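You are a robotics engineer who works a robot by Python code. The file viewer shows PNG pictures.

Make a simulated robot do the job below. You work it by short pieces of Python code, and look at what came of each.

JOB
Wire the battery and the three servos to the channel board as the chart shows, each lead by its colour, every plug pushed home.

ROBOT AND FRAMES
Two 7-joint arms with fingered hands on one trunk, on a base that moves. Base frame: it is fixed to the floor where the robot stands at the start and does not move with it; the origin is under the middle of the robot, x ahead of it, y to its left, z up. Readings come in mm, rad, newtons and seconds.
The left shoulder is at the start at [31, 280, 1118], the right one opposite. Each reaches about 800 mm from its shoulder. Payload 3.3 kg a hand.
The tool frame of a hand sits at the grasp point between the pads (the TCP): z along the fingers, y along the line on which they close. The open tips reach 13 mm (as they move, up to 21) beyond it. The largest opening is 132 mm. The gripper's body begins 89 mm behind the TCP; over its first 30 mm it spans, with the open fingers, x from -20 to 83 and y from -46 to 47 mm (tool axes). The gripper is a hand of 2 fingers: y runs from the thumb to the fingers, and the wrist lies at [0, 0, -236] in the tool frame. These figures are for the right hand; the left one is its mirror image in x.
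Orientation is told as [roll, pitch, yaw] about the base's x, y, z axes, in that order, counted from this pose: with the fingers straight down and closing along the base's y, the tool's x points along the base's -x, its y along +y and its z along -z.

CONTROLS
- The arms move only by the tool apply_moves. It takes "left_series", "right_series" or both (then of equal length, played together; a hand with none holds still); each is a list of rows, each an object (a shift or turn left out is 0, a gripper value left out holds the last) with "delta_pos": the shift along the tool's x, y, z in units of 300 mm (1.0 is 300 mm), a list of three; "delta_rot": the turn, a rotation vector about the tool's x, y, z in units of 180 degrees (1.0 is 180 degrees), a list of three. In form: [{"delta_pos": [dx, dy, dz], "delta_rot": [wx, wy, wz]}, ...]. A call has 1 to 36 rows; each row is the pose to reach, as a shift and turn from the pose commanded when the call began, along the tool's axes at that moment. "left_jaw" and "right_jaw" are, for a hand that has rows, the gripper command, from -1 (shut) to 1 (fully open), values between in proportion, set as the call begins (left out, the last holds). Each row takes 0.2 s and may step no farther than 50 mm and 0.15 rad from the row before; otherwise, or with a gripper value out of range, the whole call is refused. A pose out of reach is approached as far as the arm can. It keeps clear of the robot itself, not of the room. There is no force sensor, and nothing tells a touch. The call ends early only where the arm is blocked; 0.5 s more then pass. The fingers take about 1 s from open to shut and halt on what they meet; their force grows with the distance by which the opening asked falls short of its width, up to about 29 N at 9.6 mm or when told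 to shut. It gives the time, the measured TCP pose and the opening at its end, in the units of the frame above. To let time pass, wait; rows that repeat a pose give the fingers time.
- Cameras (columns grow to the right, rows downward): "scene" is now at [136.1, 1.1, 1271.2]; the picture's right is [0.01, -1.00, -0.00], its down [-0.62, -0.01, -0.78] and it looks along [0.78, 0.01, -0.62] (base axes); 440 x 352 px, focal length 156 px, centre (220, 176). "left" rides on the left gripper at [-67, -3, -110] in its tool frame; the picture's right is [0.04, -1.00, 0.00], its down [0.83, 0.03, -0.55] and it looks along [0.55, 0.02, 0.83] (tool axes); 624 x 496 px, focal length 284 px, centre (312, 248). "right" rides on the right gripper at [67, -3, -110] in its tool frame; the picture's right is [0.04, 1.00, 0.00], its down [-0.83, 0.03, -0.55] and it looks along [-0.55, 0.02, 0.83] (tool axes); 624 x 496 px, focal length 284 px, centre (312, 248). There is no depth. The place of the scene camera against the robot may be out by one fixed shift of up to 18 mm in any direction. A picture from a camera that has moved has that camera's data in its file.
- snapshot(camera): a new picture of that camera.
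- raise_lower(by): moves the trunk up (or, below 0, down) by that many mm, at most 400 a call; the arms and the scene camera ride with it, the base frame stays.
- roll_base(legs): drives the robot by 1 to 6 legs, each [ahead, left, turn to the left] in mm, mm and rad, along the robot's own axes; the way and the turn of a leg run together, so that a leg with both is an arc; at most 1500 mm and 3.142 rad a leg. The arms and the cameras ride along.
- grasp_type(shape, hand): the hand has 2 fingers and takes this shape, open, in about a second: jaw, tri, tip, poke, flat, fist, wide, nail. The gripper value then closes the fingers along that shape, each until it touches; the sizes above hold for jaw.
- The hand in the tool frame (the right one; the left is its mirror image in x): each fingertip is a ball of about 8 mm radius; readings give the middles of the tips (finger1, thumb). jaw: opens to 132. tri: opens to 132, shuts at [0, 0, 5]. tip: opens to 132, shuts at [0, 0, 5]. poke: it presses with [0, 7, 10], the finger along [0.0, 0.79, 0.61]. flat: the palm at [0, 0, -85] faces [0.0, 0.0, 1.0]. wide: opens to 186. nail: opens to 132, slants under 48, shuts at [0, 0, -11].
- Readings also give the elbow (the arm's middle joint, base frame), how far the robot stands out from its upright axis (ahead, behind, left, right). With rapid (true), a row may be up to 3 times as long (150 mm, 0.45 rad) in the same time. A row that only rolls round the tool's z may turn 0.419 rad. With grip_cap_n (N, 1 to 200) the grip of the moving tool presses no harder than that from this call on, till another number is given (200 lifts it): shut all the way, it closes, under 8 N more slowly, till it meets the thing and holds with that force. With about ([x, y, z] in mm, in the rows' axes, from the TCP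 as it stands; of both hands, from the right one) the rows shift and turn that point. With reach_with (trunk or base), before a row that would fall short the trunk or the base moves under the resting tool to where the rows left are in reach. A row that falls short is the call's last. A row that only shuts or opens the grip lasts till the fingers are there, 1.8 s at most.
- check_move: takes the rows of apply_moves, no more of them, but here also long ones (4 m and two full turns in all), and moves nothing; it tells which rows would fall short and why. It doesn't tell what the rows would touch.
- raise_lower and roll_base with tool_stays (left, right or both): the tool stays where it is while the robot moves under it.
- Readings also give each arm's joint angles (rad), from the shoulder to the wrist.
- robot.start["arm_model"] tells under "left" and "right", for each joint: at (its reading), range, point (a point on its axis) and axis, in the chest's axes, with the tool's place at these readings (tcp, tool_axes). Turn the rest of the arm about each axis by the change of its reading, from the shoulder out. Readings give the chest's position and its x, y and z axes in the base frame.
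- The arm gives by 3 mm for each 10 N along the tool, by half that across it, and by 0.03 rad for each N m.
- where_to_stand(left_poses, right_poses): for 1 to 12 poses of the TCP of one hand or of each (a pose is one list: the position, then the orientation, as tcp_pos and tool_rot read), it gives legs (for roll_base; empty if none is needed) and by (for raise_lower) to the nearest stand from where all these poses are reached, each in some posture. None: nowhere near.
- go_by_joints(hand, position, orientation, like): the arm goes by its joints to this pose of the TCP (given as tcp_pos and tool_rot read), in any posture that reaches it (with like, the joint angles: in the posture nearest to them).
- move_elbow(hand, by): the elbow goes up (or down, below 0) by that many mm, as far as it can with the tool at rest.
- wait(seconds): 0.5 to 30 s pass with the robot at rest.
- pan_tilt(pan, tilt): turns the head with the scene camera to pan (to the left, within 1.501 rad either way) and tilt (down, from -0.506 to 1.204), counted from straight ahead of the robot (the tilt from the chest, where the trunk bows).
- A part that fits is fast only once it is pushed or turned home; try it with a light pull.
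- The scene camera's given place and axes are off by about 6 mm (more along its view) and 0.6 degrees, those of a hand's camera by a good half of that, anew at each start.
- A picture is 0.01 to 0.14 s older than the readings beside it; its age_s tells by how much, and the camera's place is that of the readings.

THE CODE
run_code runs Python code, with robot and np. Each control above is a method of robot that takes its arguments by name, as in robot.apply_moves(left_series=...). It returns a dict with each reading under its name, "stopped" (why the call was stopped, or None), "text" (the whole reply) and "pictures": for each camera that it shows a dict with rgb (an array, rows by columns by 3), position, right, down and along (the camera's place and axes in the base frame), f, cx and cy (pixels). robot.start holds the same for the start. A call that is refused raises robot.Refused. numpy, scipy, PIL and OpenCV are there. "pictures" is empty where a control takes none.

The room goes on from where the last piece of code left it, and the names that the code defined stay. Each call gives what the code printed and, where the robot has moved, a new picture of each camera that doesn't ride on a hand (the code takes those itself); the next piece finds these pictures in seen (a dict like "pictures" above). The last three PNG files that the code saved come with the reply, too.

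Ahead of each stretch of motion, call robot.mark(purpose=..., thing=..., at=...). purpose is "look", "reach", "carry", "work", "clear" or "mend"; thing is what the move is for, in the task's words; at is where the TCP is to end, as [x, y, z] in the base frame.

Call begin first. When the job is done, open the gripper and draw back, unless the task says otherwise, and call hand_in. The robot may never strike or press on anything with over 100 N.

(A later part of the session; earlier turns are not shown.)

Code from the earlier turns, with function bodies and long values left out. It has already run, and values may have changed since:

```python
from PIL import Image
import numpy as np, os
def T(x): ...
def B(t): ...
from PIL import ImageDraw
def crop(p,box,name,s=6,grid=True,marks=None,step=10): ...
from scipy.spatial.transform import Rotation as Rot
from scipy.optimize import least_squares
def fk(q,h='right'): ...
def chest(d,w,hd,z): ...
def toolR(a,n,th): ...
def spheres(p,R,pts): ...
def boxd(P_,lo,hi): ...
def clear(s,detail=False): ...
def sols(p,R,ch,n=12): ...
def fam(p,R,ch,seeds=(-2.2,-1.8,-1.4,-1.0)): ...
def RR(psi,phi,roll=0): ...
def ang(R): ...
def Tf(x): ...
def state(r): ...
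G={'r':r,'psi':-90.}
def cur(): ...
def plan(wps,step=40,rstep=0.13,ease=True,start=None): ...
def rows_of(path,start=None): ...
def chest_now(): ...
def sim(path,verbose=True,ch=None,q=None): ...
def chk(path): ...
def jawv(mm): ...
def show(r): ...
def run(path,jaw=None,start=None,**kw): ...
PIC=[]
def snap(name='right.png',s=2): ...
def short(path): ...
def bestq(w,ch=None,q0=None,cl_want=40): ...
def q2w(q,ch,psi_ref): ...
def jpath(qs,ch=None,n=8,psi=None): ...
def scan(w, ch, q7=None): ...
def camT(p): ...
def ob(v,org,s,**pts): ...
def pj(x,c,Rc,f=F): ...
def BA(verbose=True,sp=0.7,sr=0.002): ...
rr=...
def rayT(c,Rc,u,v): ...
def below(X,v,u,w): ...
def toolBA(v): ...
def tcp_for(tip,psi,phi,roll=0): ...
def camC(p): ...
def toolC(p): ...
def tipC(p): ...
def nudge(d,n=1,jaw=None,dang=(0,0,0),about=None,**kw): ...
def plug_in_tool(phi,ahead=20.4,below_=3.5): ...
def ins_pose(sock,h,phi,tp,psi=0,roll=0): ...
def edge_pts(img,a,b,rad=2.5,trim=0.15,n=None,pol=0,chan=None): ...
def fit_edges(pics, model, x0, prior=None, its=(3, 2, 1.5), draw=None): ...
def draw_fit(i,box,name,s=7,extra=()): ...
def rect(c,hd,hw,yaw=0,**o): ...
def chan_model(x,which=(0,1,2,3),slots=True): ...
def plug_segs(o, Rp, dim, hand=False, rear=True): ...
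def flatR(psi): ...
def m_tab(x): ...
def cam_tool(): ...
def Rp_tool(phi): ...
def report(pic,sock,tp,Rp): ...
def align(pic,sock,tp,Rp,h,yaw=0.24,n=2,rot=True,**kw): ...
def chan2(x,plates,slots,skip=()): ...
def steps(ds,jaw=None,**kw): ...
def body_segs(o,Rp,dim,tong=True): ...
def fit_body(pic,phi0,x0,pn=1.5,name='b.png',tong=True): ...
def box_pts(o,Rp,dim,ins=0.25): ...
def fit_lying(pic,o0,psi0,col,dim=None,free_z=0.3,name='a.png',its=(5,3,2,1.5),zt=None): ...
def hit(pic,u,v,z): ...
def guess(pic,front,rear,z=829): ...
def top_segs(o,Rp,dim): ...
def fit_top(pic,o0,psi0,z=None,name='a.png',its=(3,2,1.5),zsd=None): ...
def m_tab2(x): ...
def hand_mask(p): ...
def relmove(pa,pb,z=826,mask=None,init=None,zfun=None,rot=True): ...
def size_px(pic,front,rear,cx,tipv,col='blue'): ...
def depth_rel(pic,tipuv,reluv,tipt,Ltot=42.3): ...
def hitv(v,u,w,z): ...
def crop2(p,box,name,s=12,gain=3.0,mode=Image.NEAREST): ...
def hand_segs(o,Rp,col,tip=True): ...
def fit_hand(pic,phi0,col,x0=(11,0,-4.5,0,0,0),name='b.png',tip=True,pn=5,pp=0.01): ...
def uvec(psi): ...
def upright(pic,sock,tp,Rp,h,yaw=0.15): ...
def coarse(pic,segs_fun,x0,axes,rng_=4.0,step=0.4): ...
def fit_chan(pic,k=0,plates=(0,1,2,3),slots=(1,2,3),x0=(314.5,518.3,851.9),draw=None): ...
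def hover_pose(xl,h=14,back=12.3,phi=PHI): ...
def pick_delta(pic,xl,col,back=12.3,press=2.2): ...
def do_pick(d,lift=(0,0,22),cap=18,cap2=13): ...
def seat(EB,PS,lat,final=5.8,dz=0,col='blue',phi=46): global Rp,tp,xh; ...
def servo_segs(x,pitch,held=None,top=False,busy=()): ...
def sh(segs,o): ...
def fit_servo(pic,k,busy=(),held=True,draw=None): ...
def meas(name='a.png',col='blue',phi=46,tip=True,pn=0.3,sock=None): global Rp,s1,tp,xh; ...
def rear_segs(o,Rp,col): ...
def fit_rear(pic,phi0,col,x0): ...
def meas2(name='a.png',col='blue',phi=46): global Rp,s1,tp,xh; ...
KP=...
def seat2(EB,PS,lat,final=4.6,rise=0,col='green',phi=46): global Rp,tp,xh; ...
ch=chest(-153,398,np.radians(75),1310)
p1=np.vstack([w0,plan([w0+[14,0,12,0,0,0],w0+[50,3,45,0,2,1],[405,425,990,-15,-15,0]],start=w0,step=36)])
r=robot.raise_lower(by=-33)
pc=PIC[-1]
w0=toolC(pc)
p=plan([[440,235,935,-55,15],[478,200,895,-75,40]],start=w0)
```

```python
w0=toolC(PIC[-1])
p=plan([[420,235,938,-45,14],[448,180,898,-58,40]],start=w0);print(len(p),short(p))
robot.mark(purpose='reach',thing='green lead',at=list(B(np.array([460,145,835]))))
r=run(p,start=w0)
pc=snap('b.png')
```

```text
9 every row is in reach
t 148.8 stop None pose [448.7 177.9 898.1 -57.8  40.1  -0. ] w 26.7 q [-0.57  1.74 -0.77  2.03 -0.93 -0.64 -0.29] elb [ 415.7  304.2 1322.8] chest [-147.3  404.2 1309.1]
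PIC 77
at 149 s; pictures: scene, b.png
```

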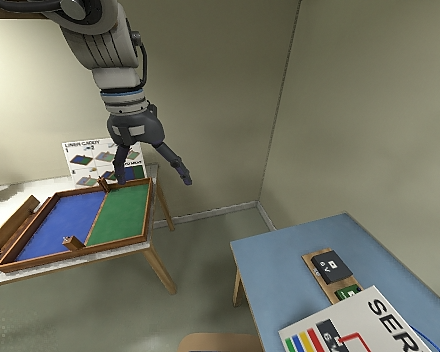

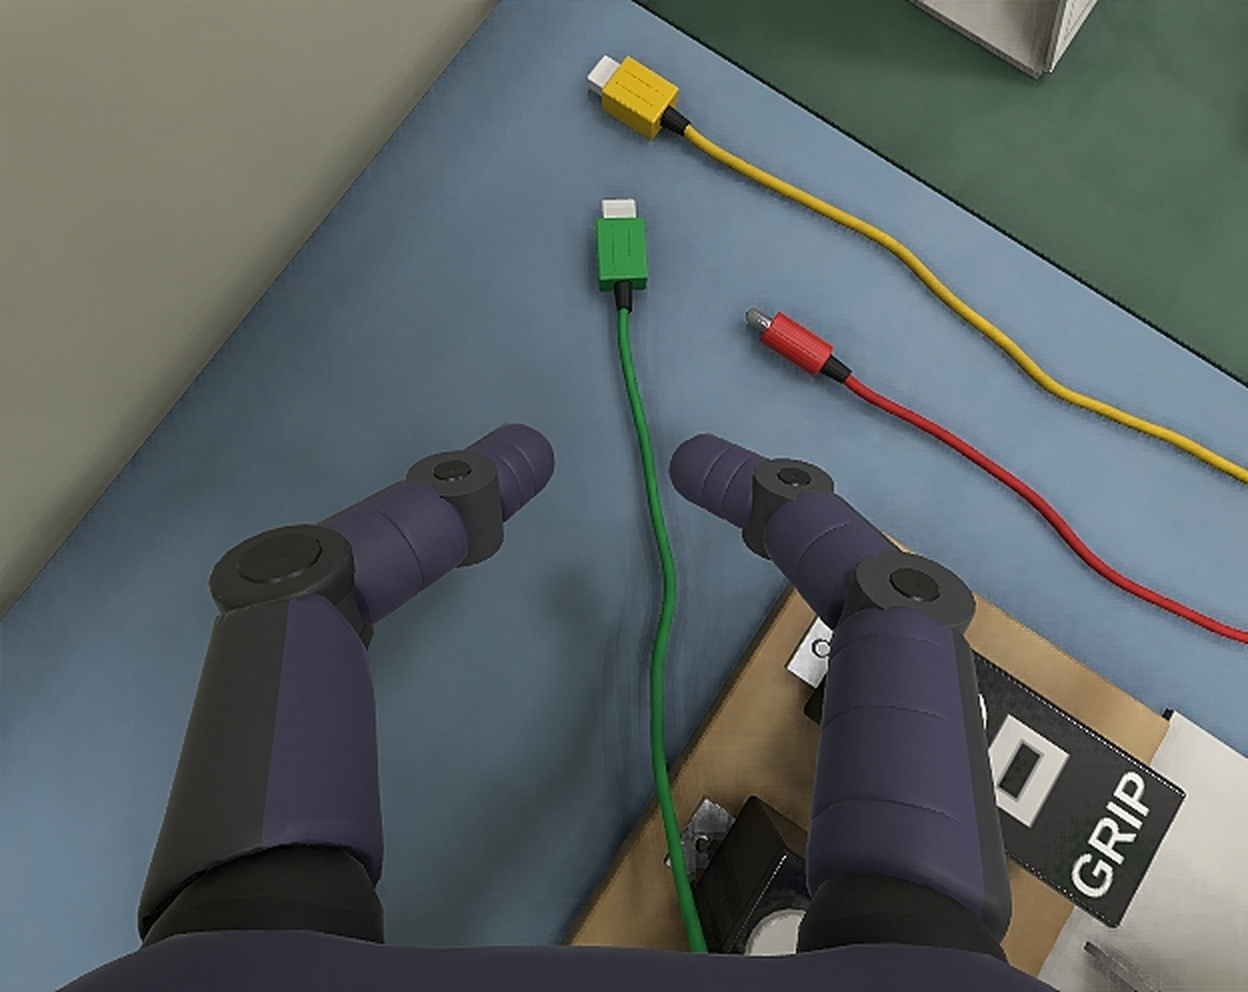

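```python
pc=PIC[-1]
a,ps=guess(pc,(310.5,108.7),(311.7,140));print(a,ps)
xl=fit_top(pc,a,ps,its=(4,3,2,1.5))
crop(pc,(280,15,360,80),'b.png',11)
crop(pc,(360,140,440,205),'c.png',11)
hp=hover_pose(xl,h=14,back=13.5,phi=46);print(hp)
p=plan([hp],start=toolC(pc),step=30);print(short(p));sim(p)
```

```text
[503.96  88.36 829.  ] -53.540842784749856
top [503.99  88.8  824.5  -52.28] sd [0.06 0.06 0.31] e 0.22
[493.35 102.55 847.05 -52.28  46.     0.  ]
every row is in reach
0 [460. 156. 883. -56.  42.   0.] [-0.6   1.68 -0.79  1.94 -0.87 -0.68 -0.39] err 0.0 elb [ 415.  292. 1307.] board (44, 17)
3 [493. 103. 847. -52.  46.   0.] [-0.66  1.52 -0.85  1.67 -0.66 -0.74 -0.67] err 0.0 elb [ 405.  263. 1269.] board (43, 14)
at 149 s; pictures: scene, a.png, b.png, c.png
```

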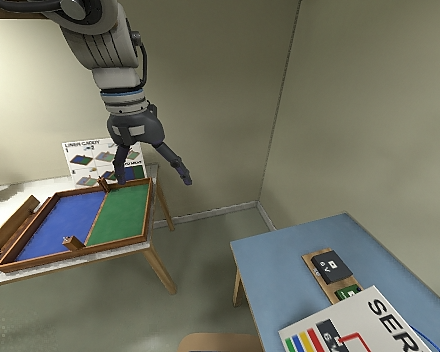

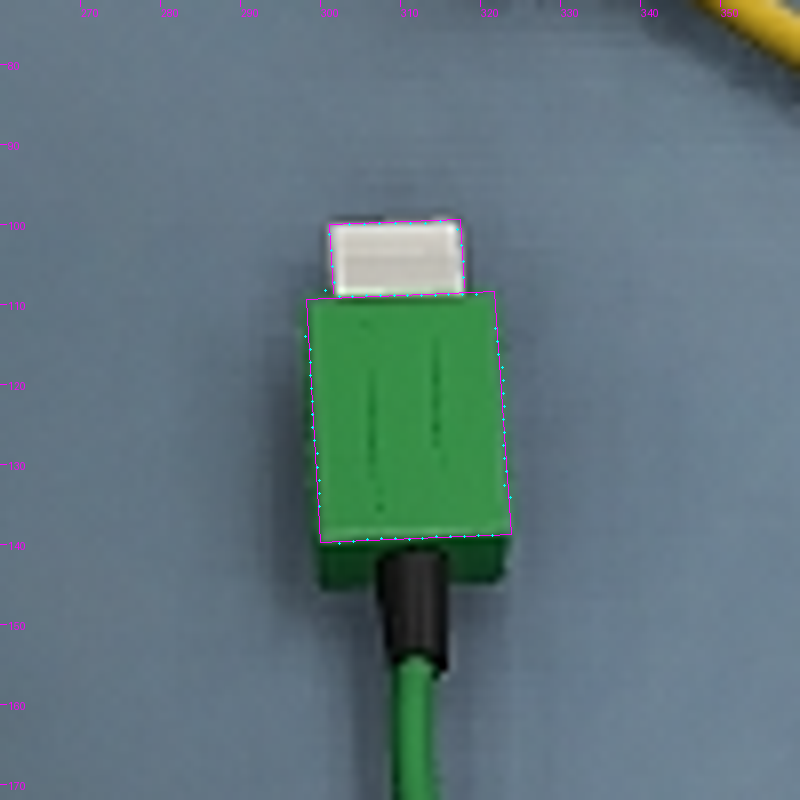

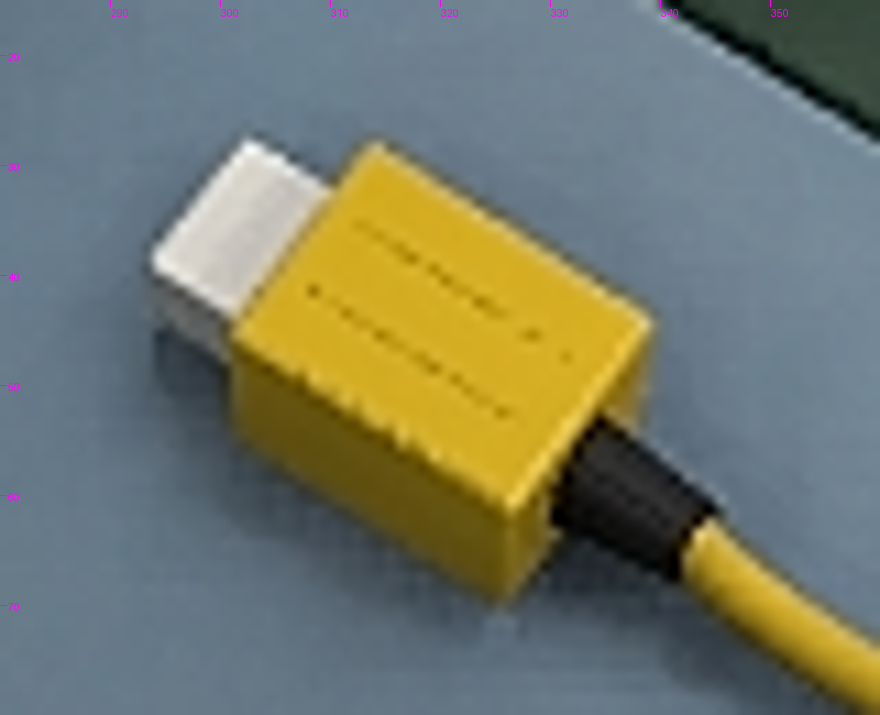

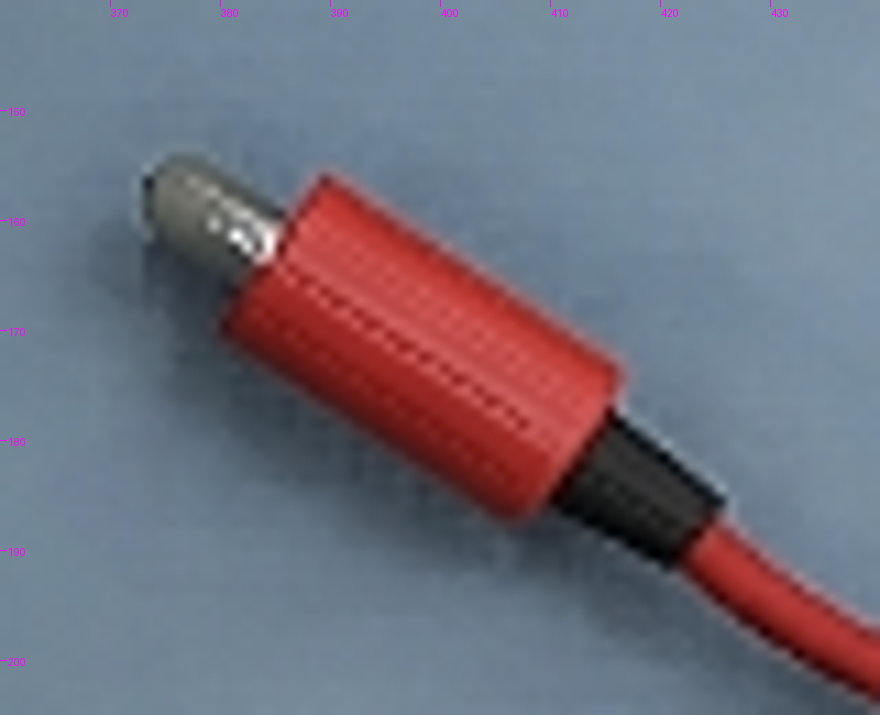

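```python
robot.mark(purpose='reach',thing='green lead',at=list(B(hp[:3]-[0,0,14])))
r=run(p,start=toolC(PIC[-1]))
pc=snap('b.png')
xl2=fit_top(pc,xl[:3],xl[3],its=(8,4,2,1.5))
d=pick_delta(pc,xl2,'green',back=14);print(d)
```

```text
t 150.0 stop None pose [496.  102.9 847.  -52.3  46.1  -0.3] w 26.7 q [-0.66  1.52 -0.86  1.66 -0.65 -0.73 -0.68] elb [ 401.7  263.1 1270.7] chest [-146.9  403.4 1309.1]
PIC 78
top [504.82  89.33 824.5  -52.28] sd [0.04 0.04 0.25] e 0.43
hand fit [ 13.83   0.11 -18.19   0.     0.    -0.03] sd [0.07 0.07 0.25] e 0.22
by pose [ 13.94   0.14 -18.7 ]
[ -0.02   0.14 -16.25]
at 150 s; pictures: scene, b.png, a.png
```

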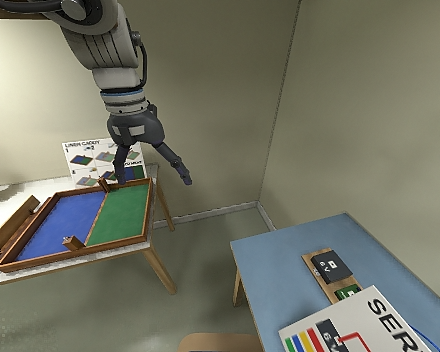

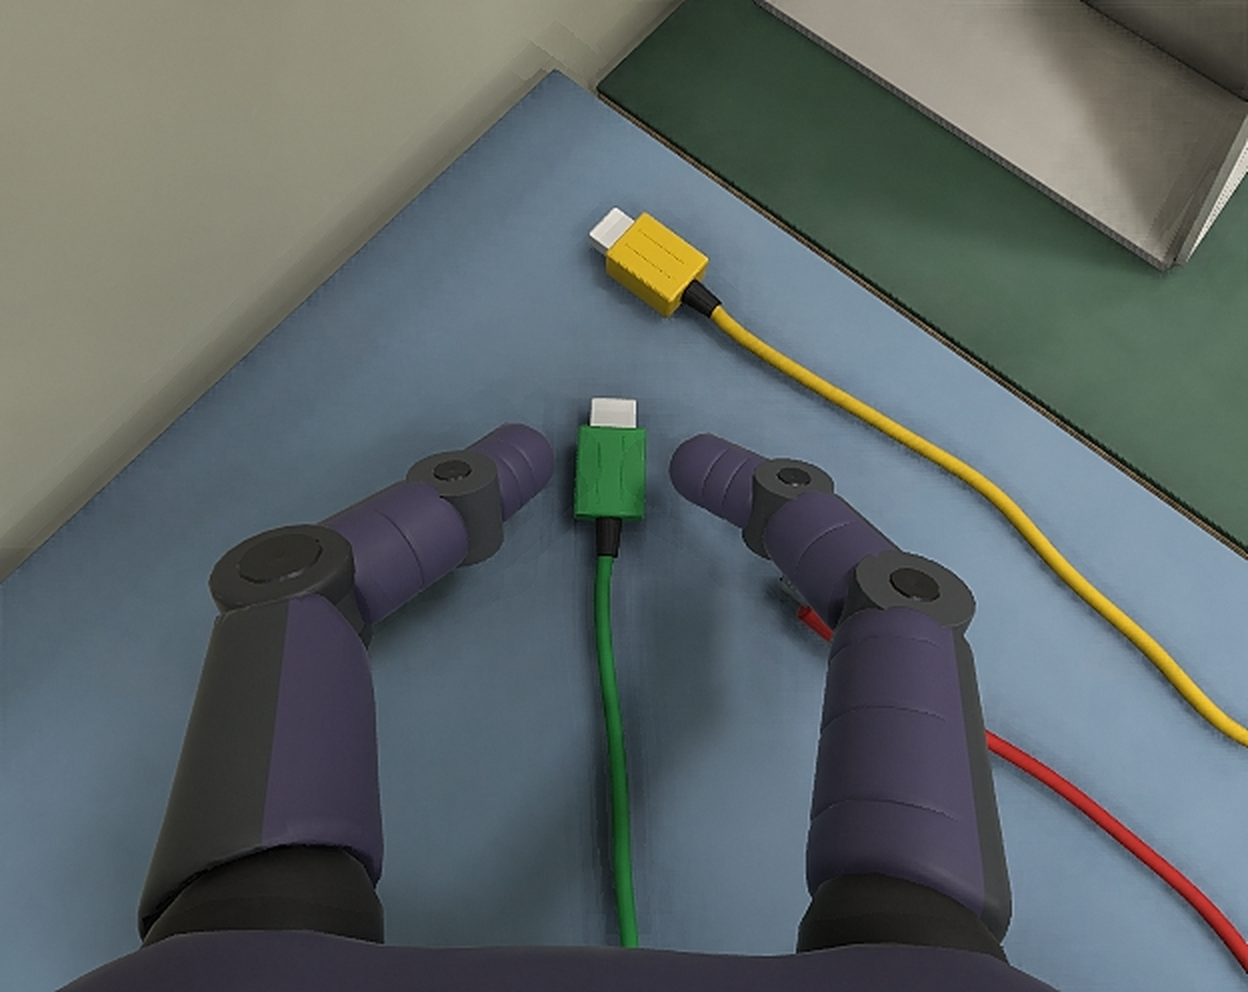

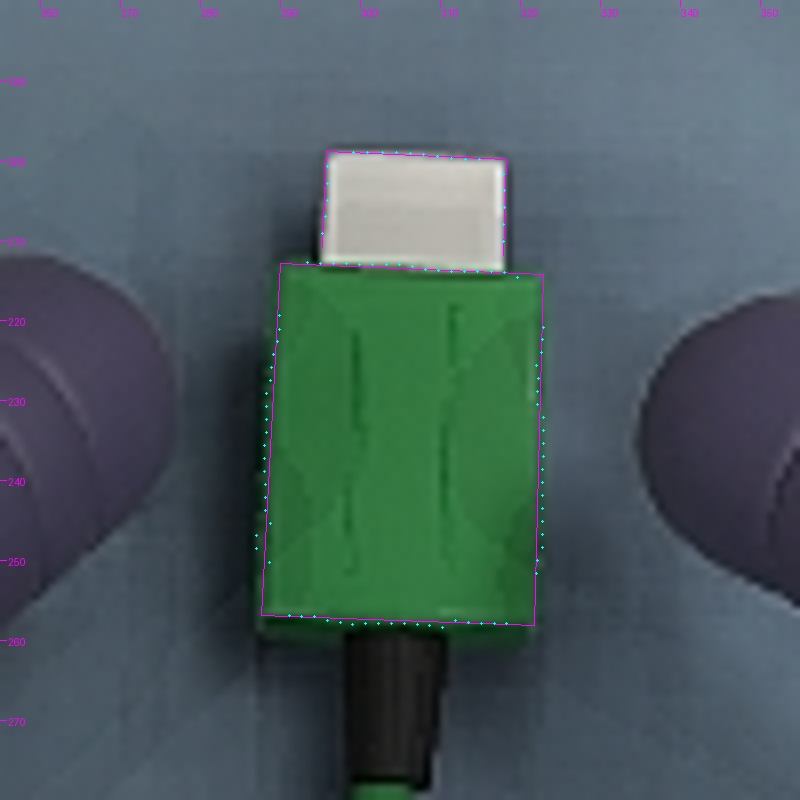

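```python
robot.mark(purpose='reach',thing='green lead',at=list(B(toolC(PIC[-1])[:3]+d)))
r=do_pick(d)
if 10<r['right_width']<17.5:
    robot.mark(purpose='carry',thing='green lead',at=list(B(np.array([382,150,865]))))
    r=steps([[0,0,8],[-5,4,25]],grip_cap_n=13)
pc=snap(None)
tp,Rp,xh=fit_hand(pc,46,'green',x0=(13,0,-4.5,0,0,0),name=None)
crop(pc,(235,160,385,310),'a.png',6)
EB=np.array([358.8,160.3,860.5]);PS=-25
w0=toolC(pc);tg=tcp_for(EB+21*uvec(PS),PS,-44)
p=plan([[455,122,882,-44,15],[405,141,882,-30,-32],tg],start=w0)
print(len(p),short(p));q=sim(p)
```

```text
t 151.1 stop None pose [497.2 102.7 833.3 -52.3  46.1  -0.1] w 27.3 q [-0.63  1.46 -0.84  1.59 -0.66 -0.74 -0.73] elb [ 400.7  258.4 1257.5] chest [-148.5  403.7 1311.4]
t 152.8 stop None pose [498.2 104.6 833.4 -52.1  46.2   0.2] w 12.6 q [-0.63  1.46 -0.84  1.59 -0.65 -0.74 -0.73] elb [ 400.7  258.4 1257.5] chest [-148.2  404.1 1311.4]
t 154.4 stop None pose [490.8 106.3 856.4 -52.4  45.9  -0.2] w 13.2 q [-0.66  1.55 -0.86  1.72 -0.67 -0.74 -0.63] elb [ 407.6  270.4 1280.4] chest [-148.3  405.3 1310.6]
PIC 79
hand fit [13.12  1.27 -4.37 -0.    0.    2.62] sd [0.07 0.07 0.2 ] e 0.23
14 every row is in reach
0 [482. 111. 864. -51.  39.  -0.] [-0.77  1.69 -0.96  1.81 -0.35 -0.66 -0.7 ] err 0.001 elb [ 413.  289. 1306.] board (56, 14)
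3 [459. 120. 881. -45.  19.  -0.] [-0.92  1.82 -1.3   1.81  0.48 -0.32 -0.96] err 0.0 elb [ 416.  311. 1331.] board (76, 17)
6 [439. 128. 882. -40.  -1.   0.] [-0.96  1.7  -1.46  1.51  0.88  0.12 -1.  ] err 0.0 elb [ 411.  280. 1313.] wall (79, 16)
9 [419. 136. 882. -34. -21.   0.] [-0.98  1.4  -1.46  0.88  1.25  0.6  -0.7 ] err 0.0 elb [ 383.  214. 1265.] wall (60, 11)
12 [388. 147. 871. -26. -41.   0.] [-0.84  1.06 -0.77  0.34  0.67  1.61 -1.1 ] err 0.0 elb [ 335.  181. 1190.] wall (23, 11)
13 [381. 150. 864. -25. -44.   0.] [-0.72  1.04 -0.87  0.27  0.42  1.68 -1.32] err 0.0 elb [ 334.  193. 1174.] wall (20, 11)
at 155 s; pictures: scene, a.png
```

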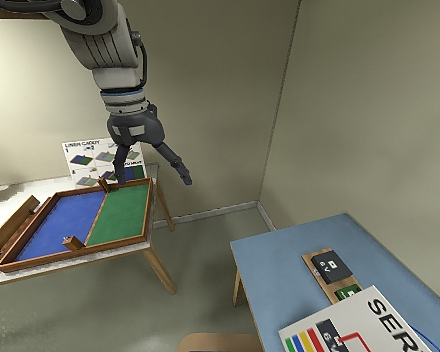

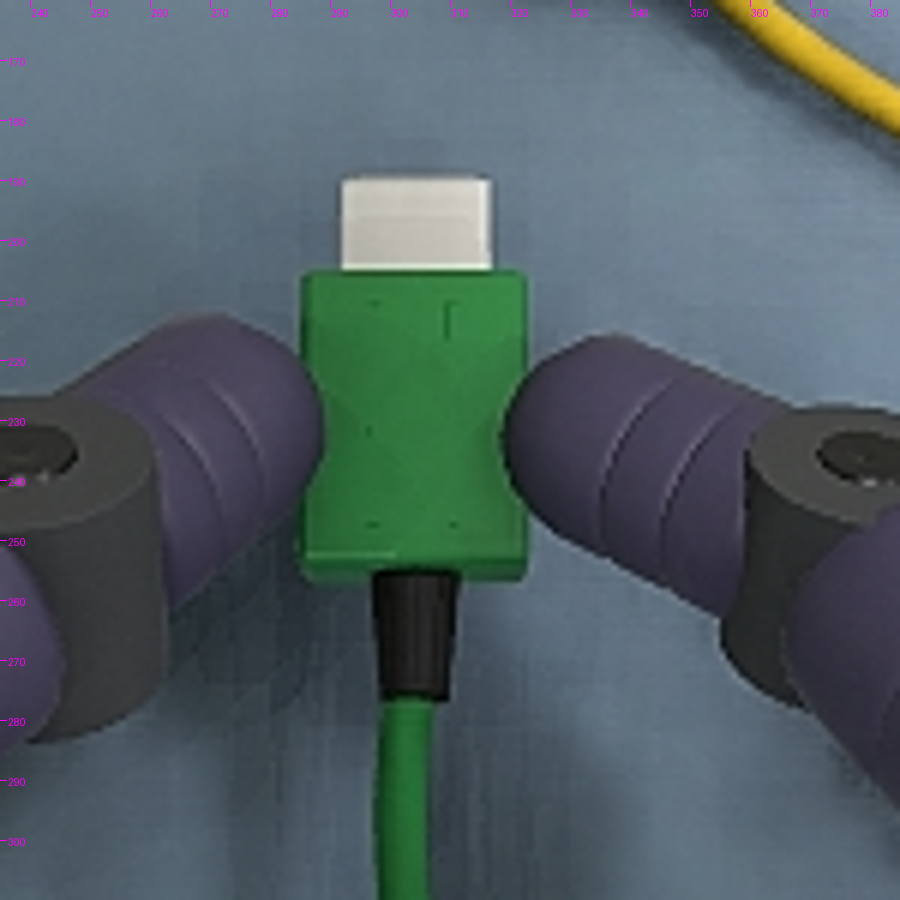

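```python
EB=np.array([358.8,160.3,861.5]);PS=-24
tg=tcp_for(EB+19*uvec(PS),PS,-44)
p=plan([[450,124,882,-44,15],[398,145,882,-29,-32],tg],start=w0)
print(len(p),short(p))
robot.mark(purpose='carry',thing='green lead',at=list(B(tg[:3])))
r=run(p,start=w0)
pc=snap('b.png')
tp,Rp,xh=fit_hand(pc,46,'green',x0=xh,name=None)
cam=camC(pc)
crop(pc,(235,130,385,310),'a.png',6,marks=[pj(np.array([EB[0],EB[1],z]),*cam) for z in (831,840,850,860,867)])
print(tipC(pc)-EB,(tipC(pc)-EB)@uvec(PS),(tipC(pc)-EB)@uvec(PS+90))
```

```text
14 every row is in reach
t 157.9 stop None pose [382.5 150.  864.1 -24.  -44.   -0.1] w 9.8 q [-0.71  1.04 -0.88  0.27  0.45  1.68 -1.32] elb [ 331.9  193.6 1174.3] chest [-147.2  402.9 1311.7]
PIC 80
hand fit [ 24.22   2.41 -30.47  -0.     0.   -13.92] sd [0.8  0.18 1.95] e 0.68
[19.01 -8.3  -1.06] 20.741669239874216 0.14423432749012166
at 159 s; pictures: scene, b.png, a.png
```

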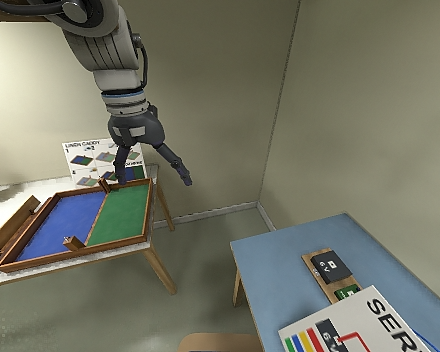

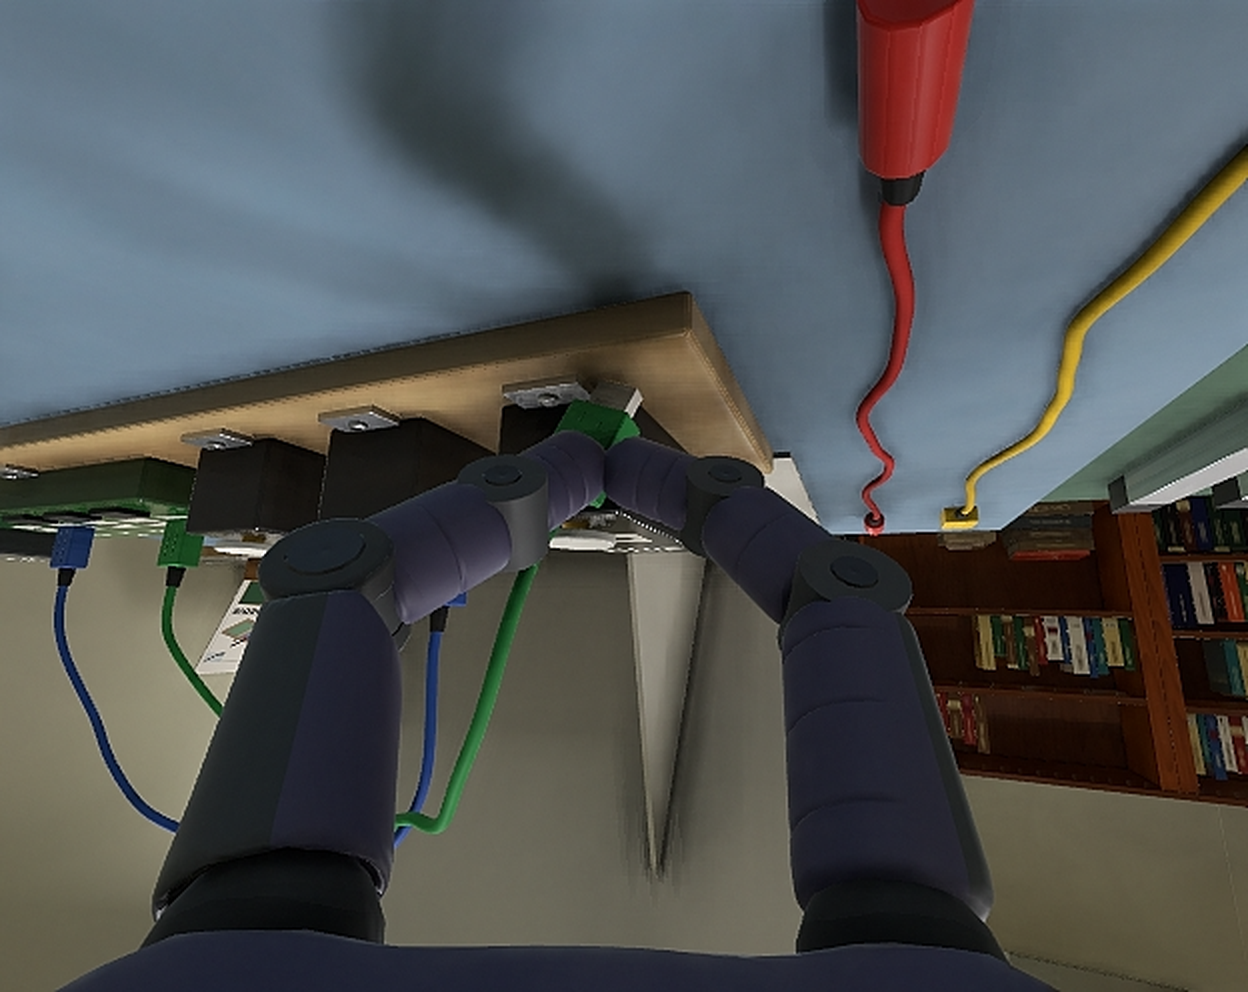

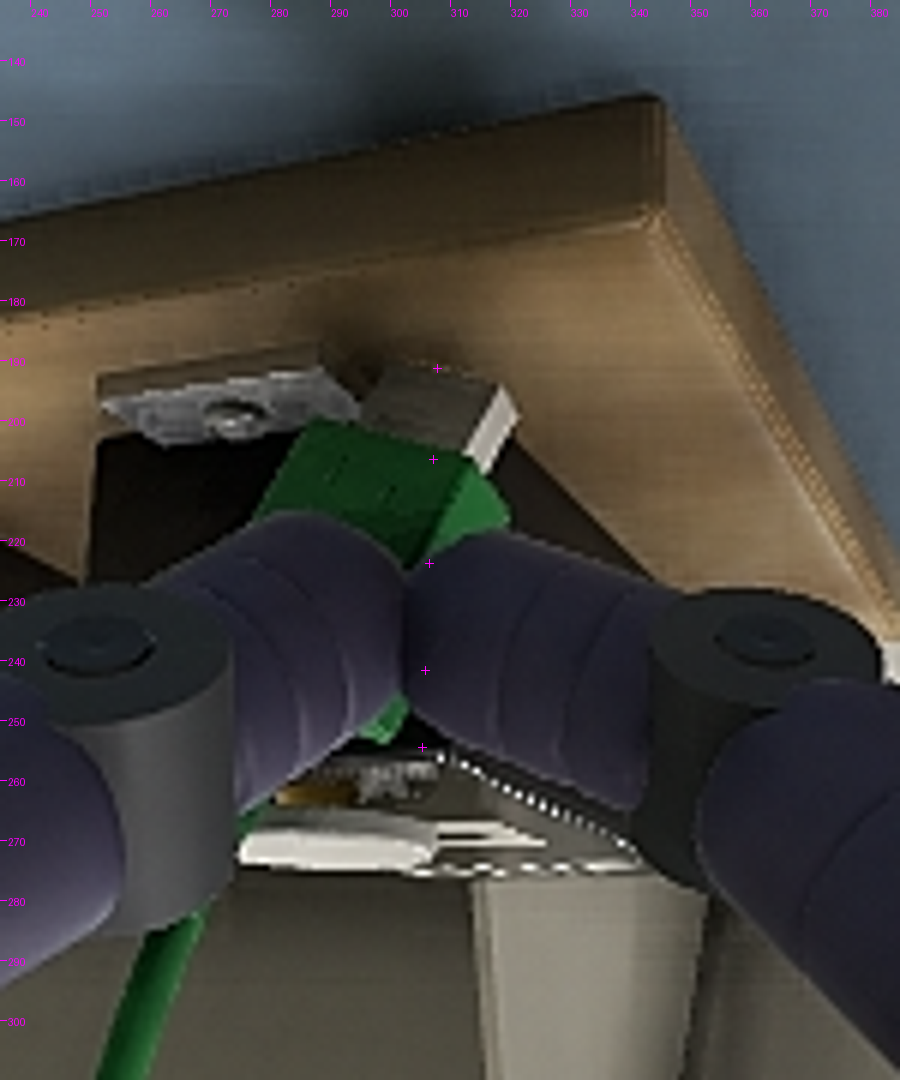

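```python
rr=robot.snapshot(camera='right');print(rr['clock'],rr['right_width'],rr['right_fingertips'])
G['r']=rr if 'right_tcp_pos' in rr else G['r']
pc=snap('b.png');crop(pc,(245,175,345,285),'a.png',10)
for i in (79,80): print(PIC[i]['r']['right_fingertips'],PIC[i]['r']['right_width'])
print(PIC[80]['r']['text'][:600])
```

```text
Traceback (most recent call last):
  File "code128", line 1, in <module>
    rr=robot.snapshot(camera='right');print(rr['clock'],rr['right_width'],rr['right_fingertips'])
                                            ~~^^^^^^^^^
KeyError: 'clock'
at 159 s; pictures: none, as the robot has not moved
```

```python
pc=snap('b.png');crop(pc,(245,175,345,285),'a.png',10)
for i in (79,80): print(PIC[i]['r']['right_fingertips'],PIC[i]['r']['right_width'])
print(rr['text'][:600])
```

```text
PIC 81
[[-0.4, 14.0, 4.5], [0.3, -15.4, 5.6]] 13.2
[[-0.4, 4.6, 0.8], [0.2, -9.1, 1.9]] 9.8
taken
at 159 s; pictures: b.png, a.png
```

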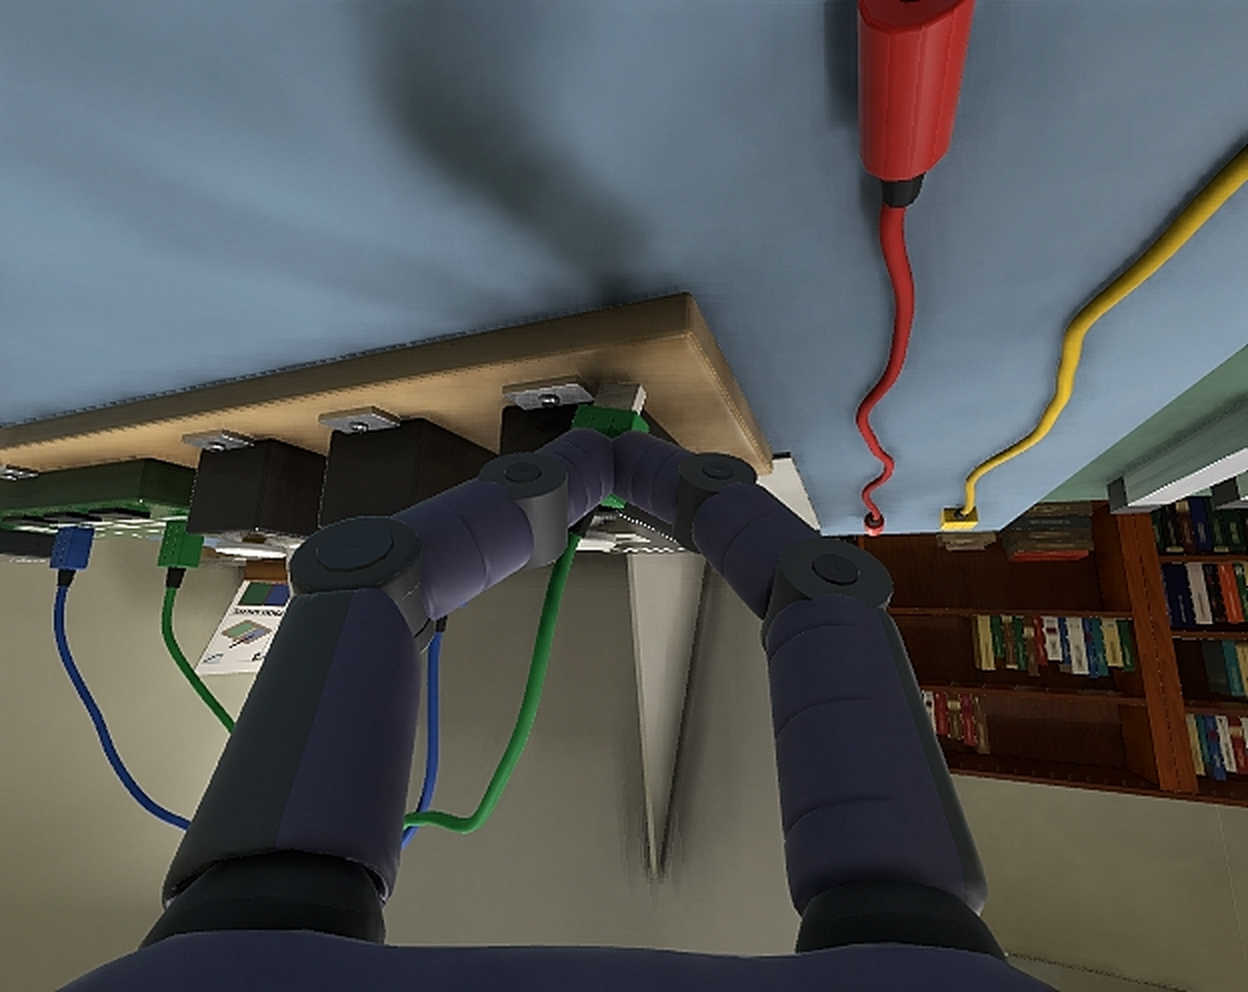

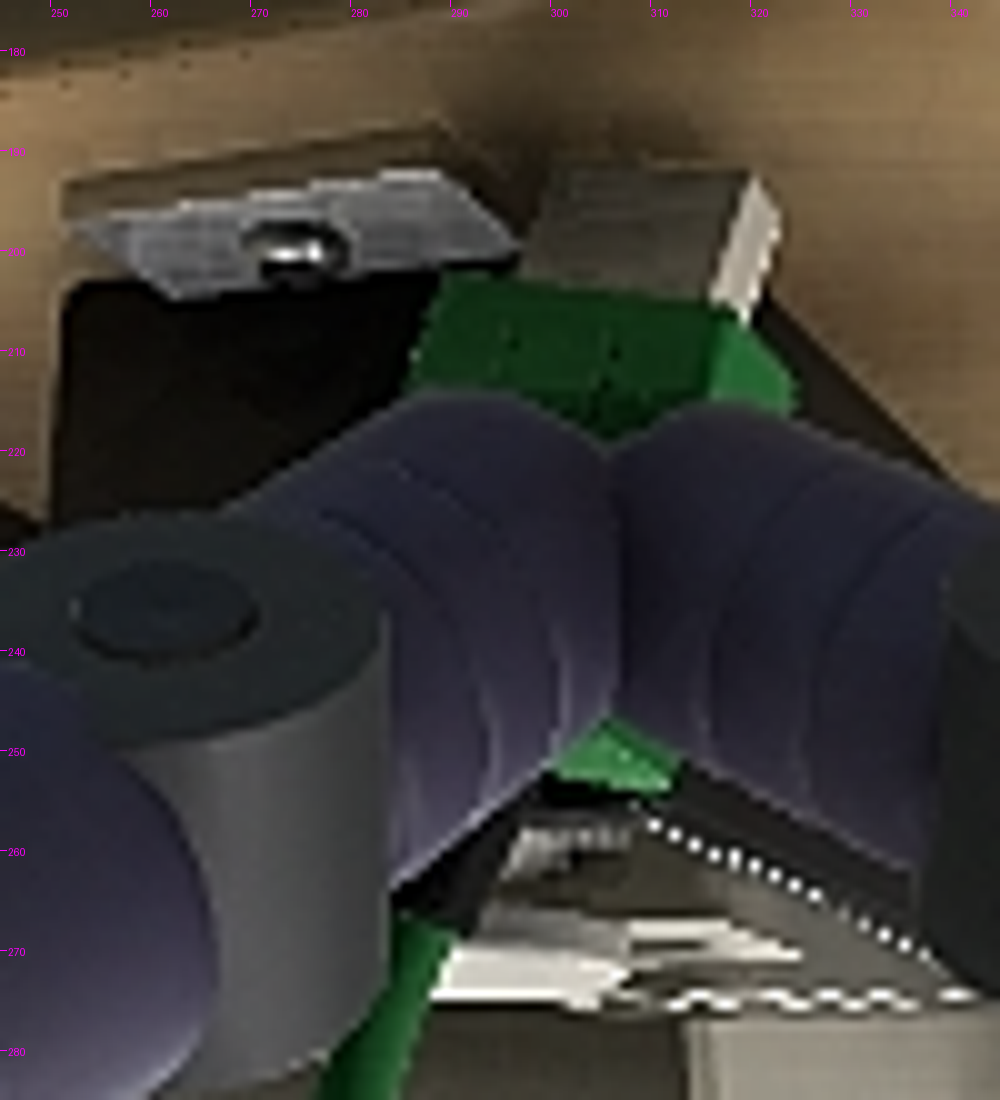

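```python
pc=PIC[-1];cam=camC(pc)
def pnp(pic,PL,UV,x0,R0):
    cam=camC(pic);PL=np.array(PL,float);UV=np.array(UV,float)
    def pose(x): return x[:3],Rot.from_rotvec(x[3:]).as_matrix()@R0
    def res(x):
        o,R=pose(x);return (np.array([pj(o+R@p,*cam) for p in PL])-UV).ravel()
    s=least_squares(res,np.r_[x0,0,0,0],loss='soft_l1');o,R=pose(s.x)
    print('res',s.fun.round(1),'sd',np.sqrt(np.diag(np.linalg.pinv(s.jac.T@s.jac)))*0.6)
    return o,R
def draw_plug(pic,o,R,box,name,s=10):
    crop(pic,box,name,s);im=Image.open(name).convert('RGB');dr=ImageDraw.Draw(im);cam=camC(pic)
    def bx(a0,a1,w,h):
        V=[np.array([a,b,c]) for a in(a0,a1) for b in(-w,w) for c in(-h,h)]
        for i in range(8):
            for j in range(i):
                if (V[i]!=V[j]).sum()==1:
                    A_,B_=[(pj(o+R@v,*cam)-box[:2])*s for v in(V[i],V[j])];dr.line([tuple(A_),tuple(B_)],fill=(255,0,255))
    bx(0,-23.4,8.7,5);bx(0,8.8,6.05,2.3);bx(-23.4,-33.5,2.4,2.4);im.save(name)
PL=[(8.8,6.05,2.3),(8.8,-6.05,2.3),(8.8,-6.05,-2.3),(0,8.5,4.8),(0,-8.5,4.8),(0,-8.5,-4.8),(-33.5,0,0),(-23.4,-8.5,-4.8)]
UV=[(301.5,191.5),(320,192.3),(323,197.5),(289.3,202.3),(317.5,205),(324.5,213),(286.8,267.5),(312,254)]
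R0=RR(*toolC(pc)[3:])@Rp_tool(46)
o,Rw=pnp(pc,PL,UV,[365,160,842],R0);print(o,'\n',Rw.round(2))
for nm,q in [('tipL',(8.8,6,0)),('tipR',(8.8,-6,0)),('mid',(-12,0,0)),('rear',(-23.4,0,0)),('rearLfar',(-23.4,8.7,-5)),('rearRfar',(-23.4,-8.7,-5)),('rearRnear',(-23.4,-8.7,5)),('rearLnear',(-23.4,8.7,5)),('relief',(-33.5,0,0))]: print(nm,(o+Rw@np.array(q)).round(1))
print('ball',tipC(pc))
draw_plug(pc,o,Rw,(245,175,345,285),'a.png')
print(hit(pc,343.5,166,831),hit(pc,250.5,204,831), hit(pc,307,256,867))
```

```text
res [-0.9 -0.1  0.1 -0.1  0.4 -0.6  0.3  0.5 -0.  -0.2  0.   0.9  0.3 -0.5 -0.4  0.3] sd [1.16 0.51 0.5  0.02 0.03 0.03]
[363.28 158.4  842.7 ] 
 [[-0.16 -0.08  0.98]
 [-0.22  0.97  0.04]
 [-0.96 -0.21 -0.17]]
tipL [361.4 162.3 833. ]
tipR [362.3 150.6 835.5]
mid [365.2 161.  854.3]
rear [367.  163.5 865.2]
rearLfar [361.4 171.8 864.3]
rearRfar [362.7 154.8 867.9]
rearRnear [372.6 155.2 866.2]
rearLnear [371.3 172.2 862.5]
relief [368.6 165.7 874.9]
ball [378.02 151.95 860.41]
[379.78 133.61 831.  ] [352.87 202.42 831.  ] [355.59 160.79 867.  ]
at 159 s; pictures: a.png
```

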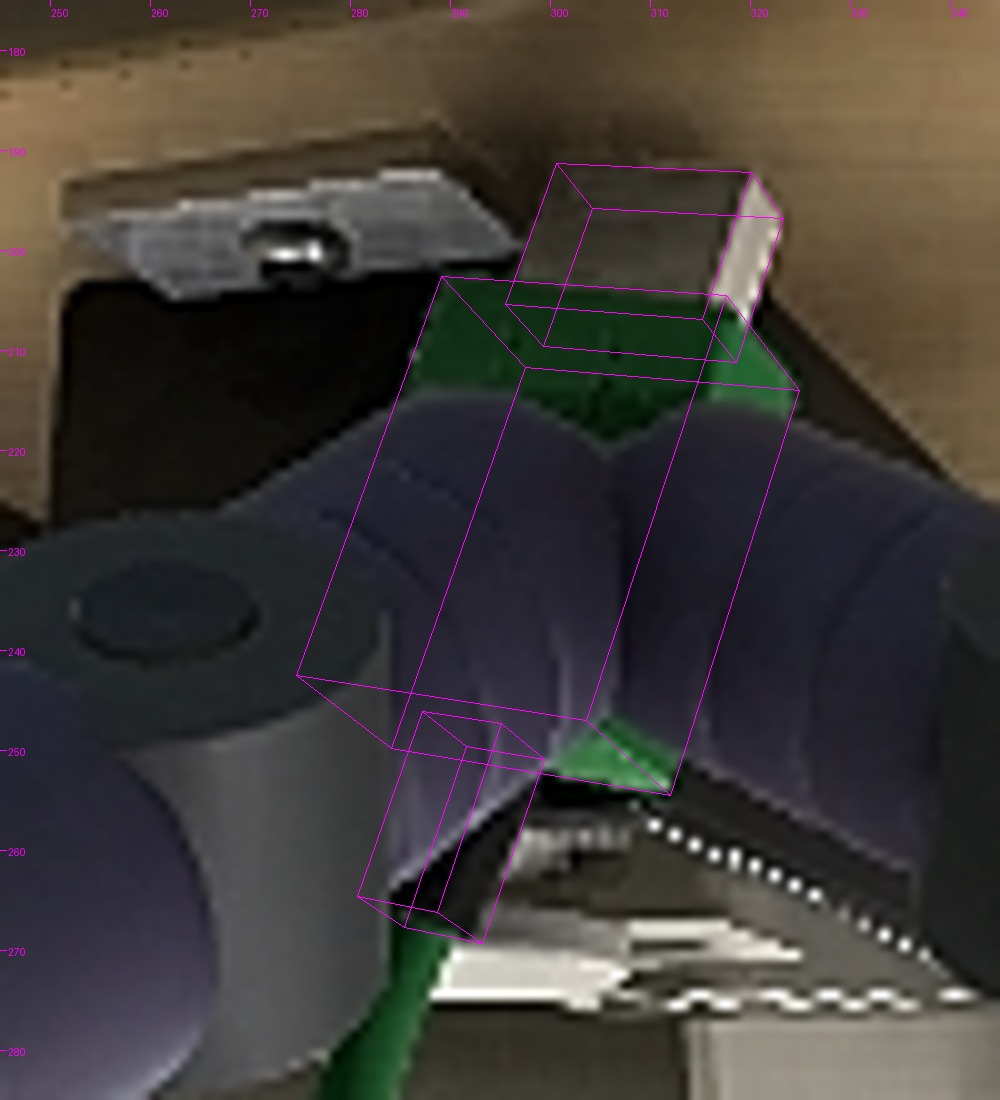

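```python
def hand_for(Rw,psi=None,pitch=False,phi=46):
    a=Rw[:,0]
    if pitch: Rd=Rw
    else:
        n=Rw[:,2]*[1,1,0] if psi is None else uvec(psi);n=n/np.linalg.norm(n);a=a-(a@n)*n;a/=np.linalg.norm(a);Rd=np.array([a,np.cross(n,a),n]).T
    return ang(Rd@Rp_tool(phi).T),Rd
an,Rd=hand_for(Rw,psi=-3);print(an)
c=o-13*Rw[:,0]+19*Rd[:,2]+[0,0,2]
tg=tcp_for(c,*an);print(tg)
w0=toolC(PIC[-1]);p=plan([tg],start=w0);print(len(p),short(p));sim(p)
robot.mark(purpose='mend',thing='green lead',at=list(B(tg[:3])))
r=run(p,start=w0,jaw=27,grip_cap_n=16)
pc=snap('b.png');crop(pc,(250,165,360,290),'a.png',9)
```

```text
[ -3.   -44.   -13.26]
[388.12 160.95 861.    -3.   -44.   -13.26]
4 every row is in reach
0 [383. 153. 863. -18. -44.  -4.] [-0.65  1.12 -1.07  0.35  0.59  1.61 -1.18] err 0.0 elb [ 349.  202. 1184.] wall (7, 11)
3 [388. 161. 861.  -3. -44. -13.] [-0.27  1.19 -1.74  0.37  0.93  1.5  -0.87] err 0.0 elb [ 368.  238. 1184.] wall (-4, 11)
t 160.8 stop None pose [ 386.8  162.5  862.   -22.8 -126.8  -28.9] w 27.6 q [-0.28  1.19 -1.73  0.36  0.94  1.5  -0.87] elb [ 364.8  239.5 1185.5] chest [-147.1  403.3 1311.7]
PIC 82
at 161 s; pictures: scene, b.png, a.png
```

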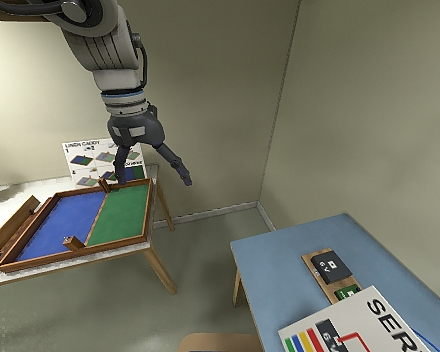

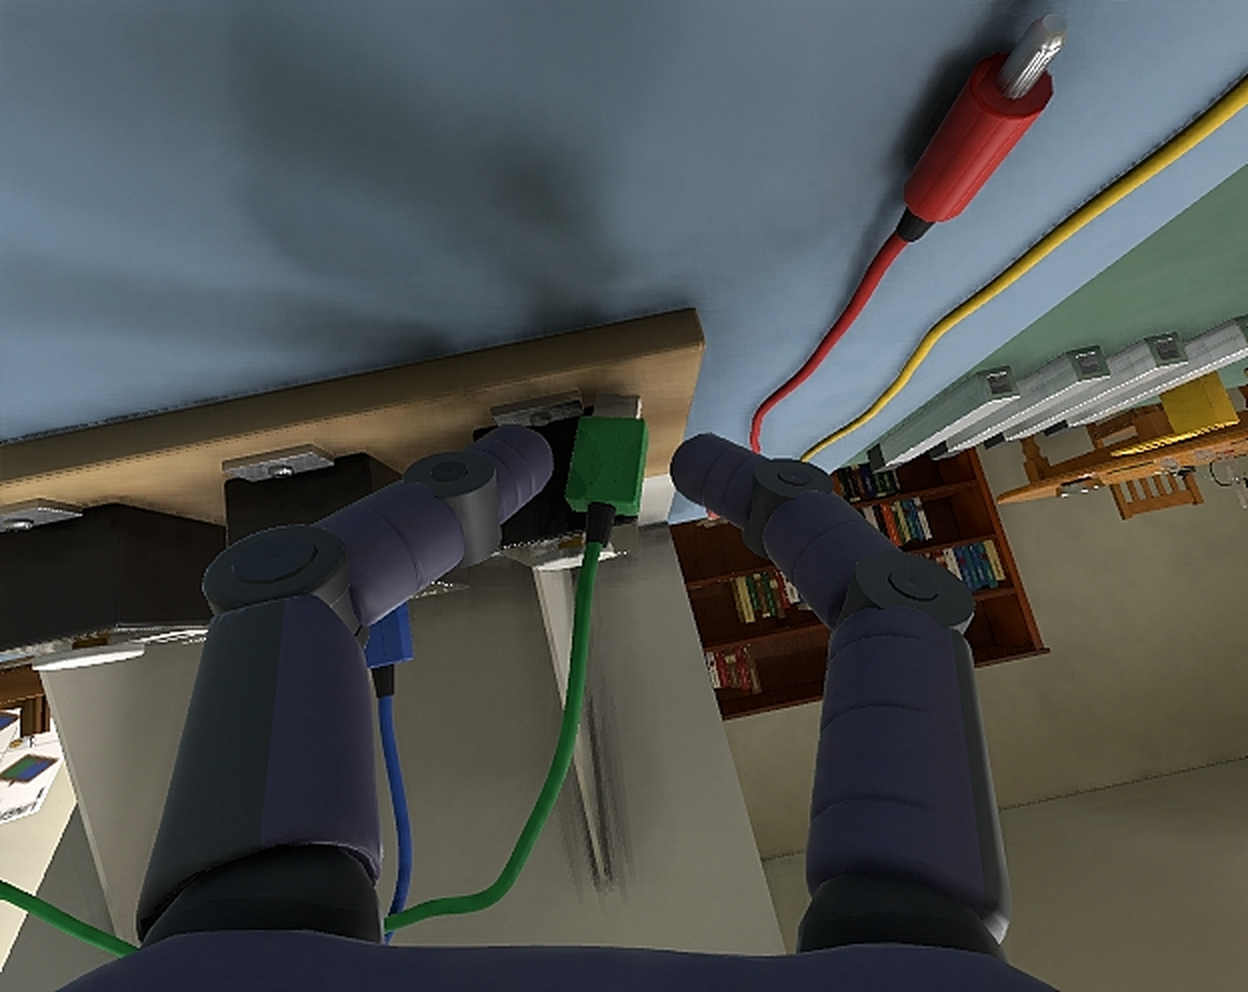

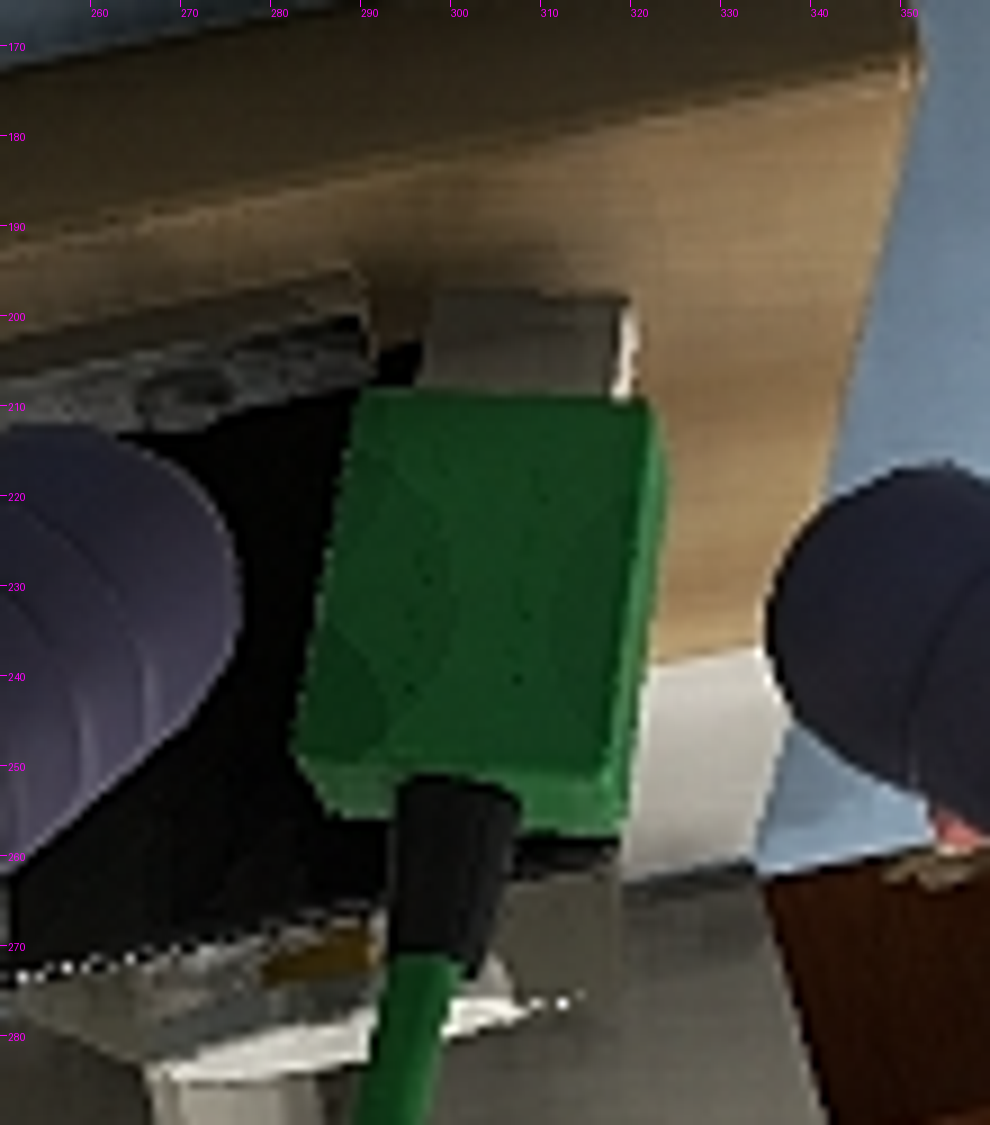

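```python
pc=PIC[-1];print(toolC(pc),pc['r']['right_tool_rot'])
PL=[(8.8,6.05,2.3),(8.8,-6.05,2.3),(0,8.5,4.8),(0,-8.5,4.8),(-23.4,8.5,4.8),(-23.4,-8.5,4.8),(-23.4,-8.5,-4.8),(-23.4,8.5,-4.8),(-33.5,0,2.6),(0,-8.5,-4.8)]
UV=[(297.7,196.7),(319.3,198),(290,208.3),(322,209.3),(282.3,249),(316.8,250.3),(319,257.7),(286.7,255.8),(297.5,271),(324.3,217)]
o2,Rw2=pnp(pc,PL,UV,o,Rw);print(o2,'\n',Rw2.round(2))
draw_plug(pc,o2,Rw2,(250,165,360,290),'a.png',9)
for nm,q in [('tipL',(8.8,6,0)),('tipR',(8.8,-6,0)),('mid',(-13,0,0)),('frontLfar',(0,8.7,-5)),('frontRfar',(0,-8.7,-5))]: print(nm,(o2+Rw2@np.array(q)).round(1))
print('ball',tipC(pc))
```

```text
[387.02 161.67 861.04  -3.2  -43.94 -13.24] [0.319, -0.741, 3.064]
res [-0.   0.   0.3 -0.8 -0.1 -0.2 -0.2 -0.3  0.5 -0.2 -0.3  0.4  0.   0.3  0.4  0.2 -0.1 -0.3 -0.5  1.2] sd [1.16 0.14 0.41 0.01 0.02 0.02]
[365.4  158.25 842.21] 
 [[-0.19 -0.14  0.97]
 [-0.3   0.95  0.08]
 [-0.93 -0.28 -0.22]]
tipL [362.9 161.3 832.3]
tipR [364.6 149.9 835.7]
mid [367.8 162.2 854.4]
frontLfar [359.3 166.1 840.9]
frontRfar [361.8 149.6 845.8]
ball [383.23 160.99 857.25]
at 161 s; pictures: a.png
```

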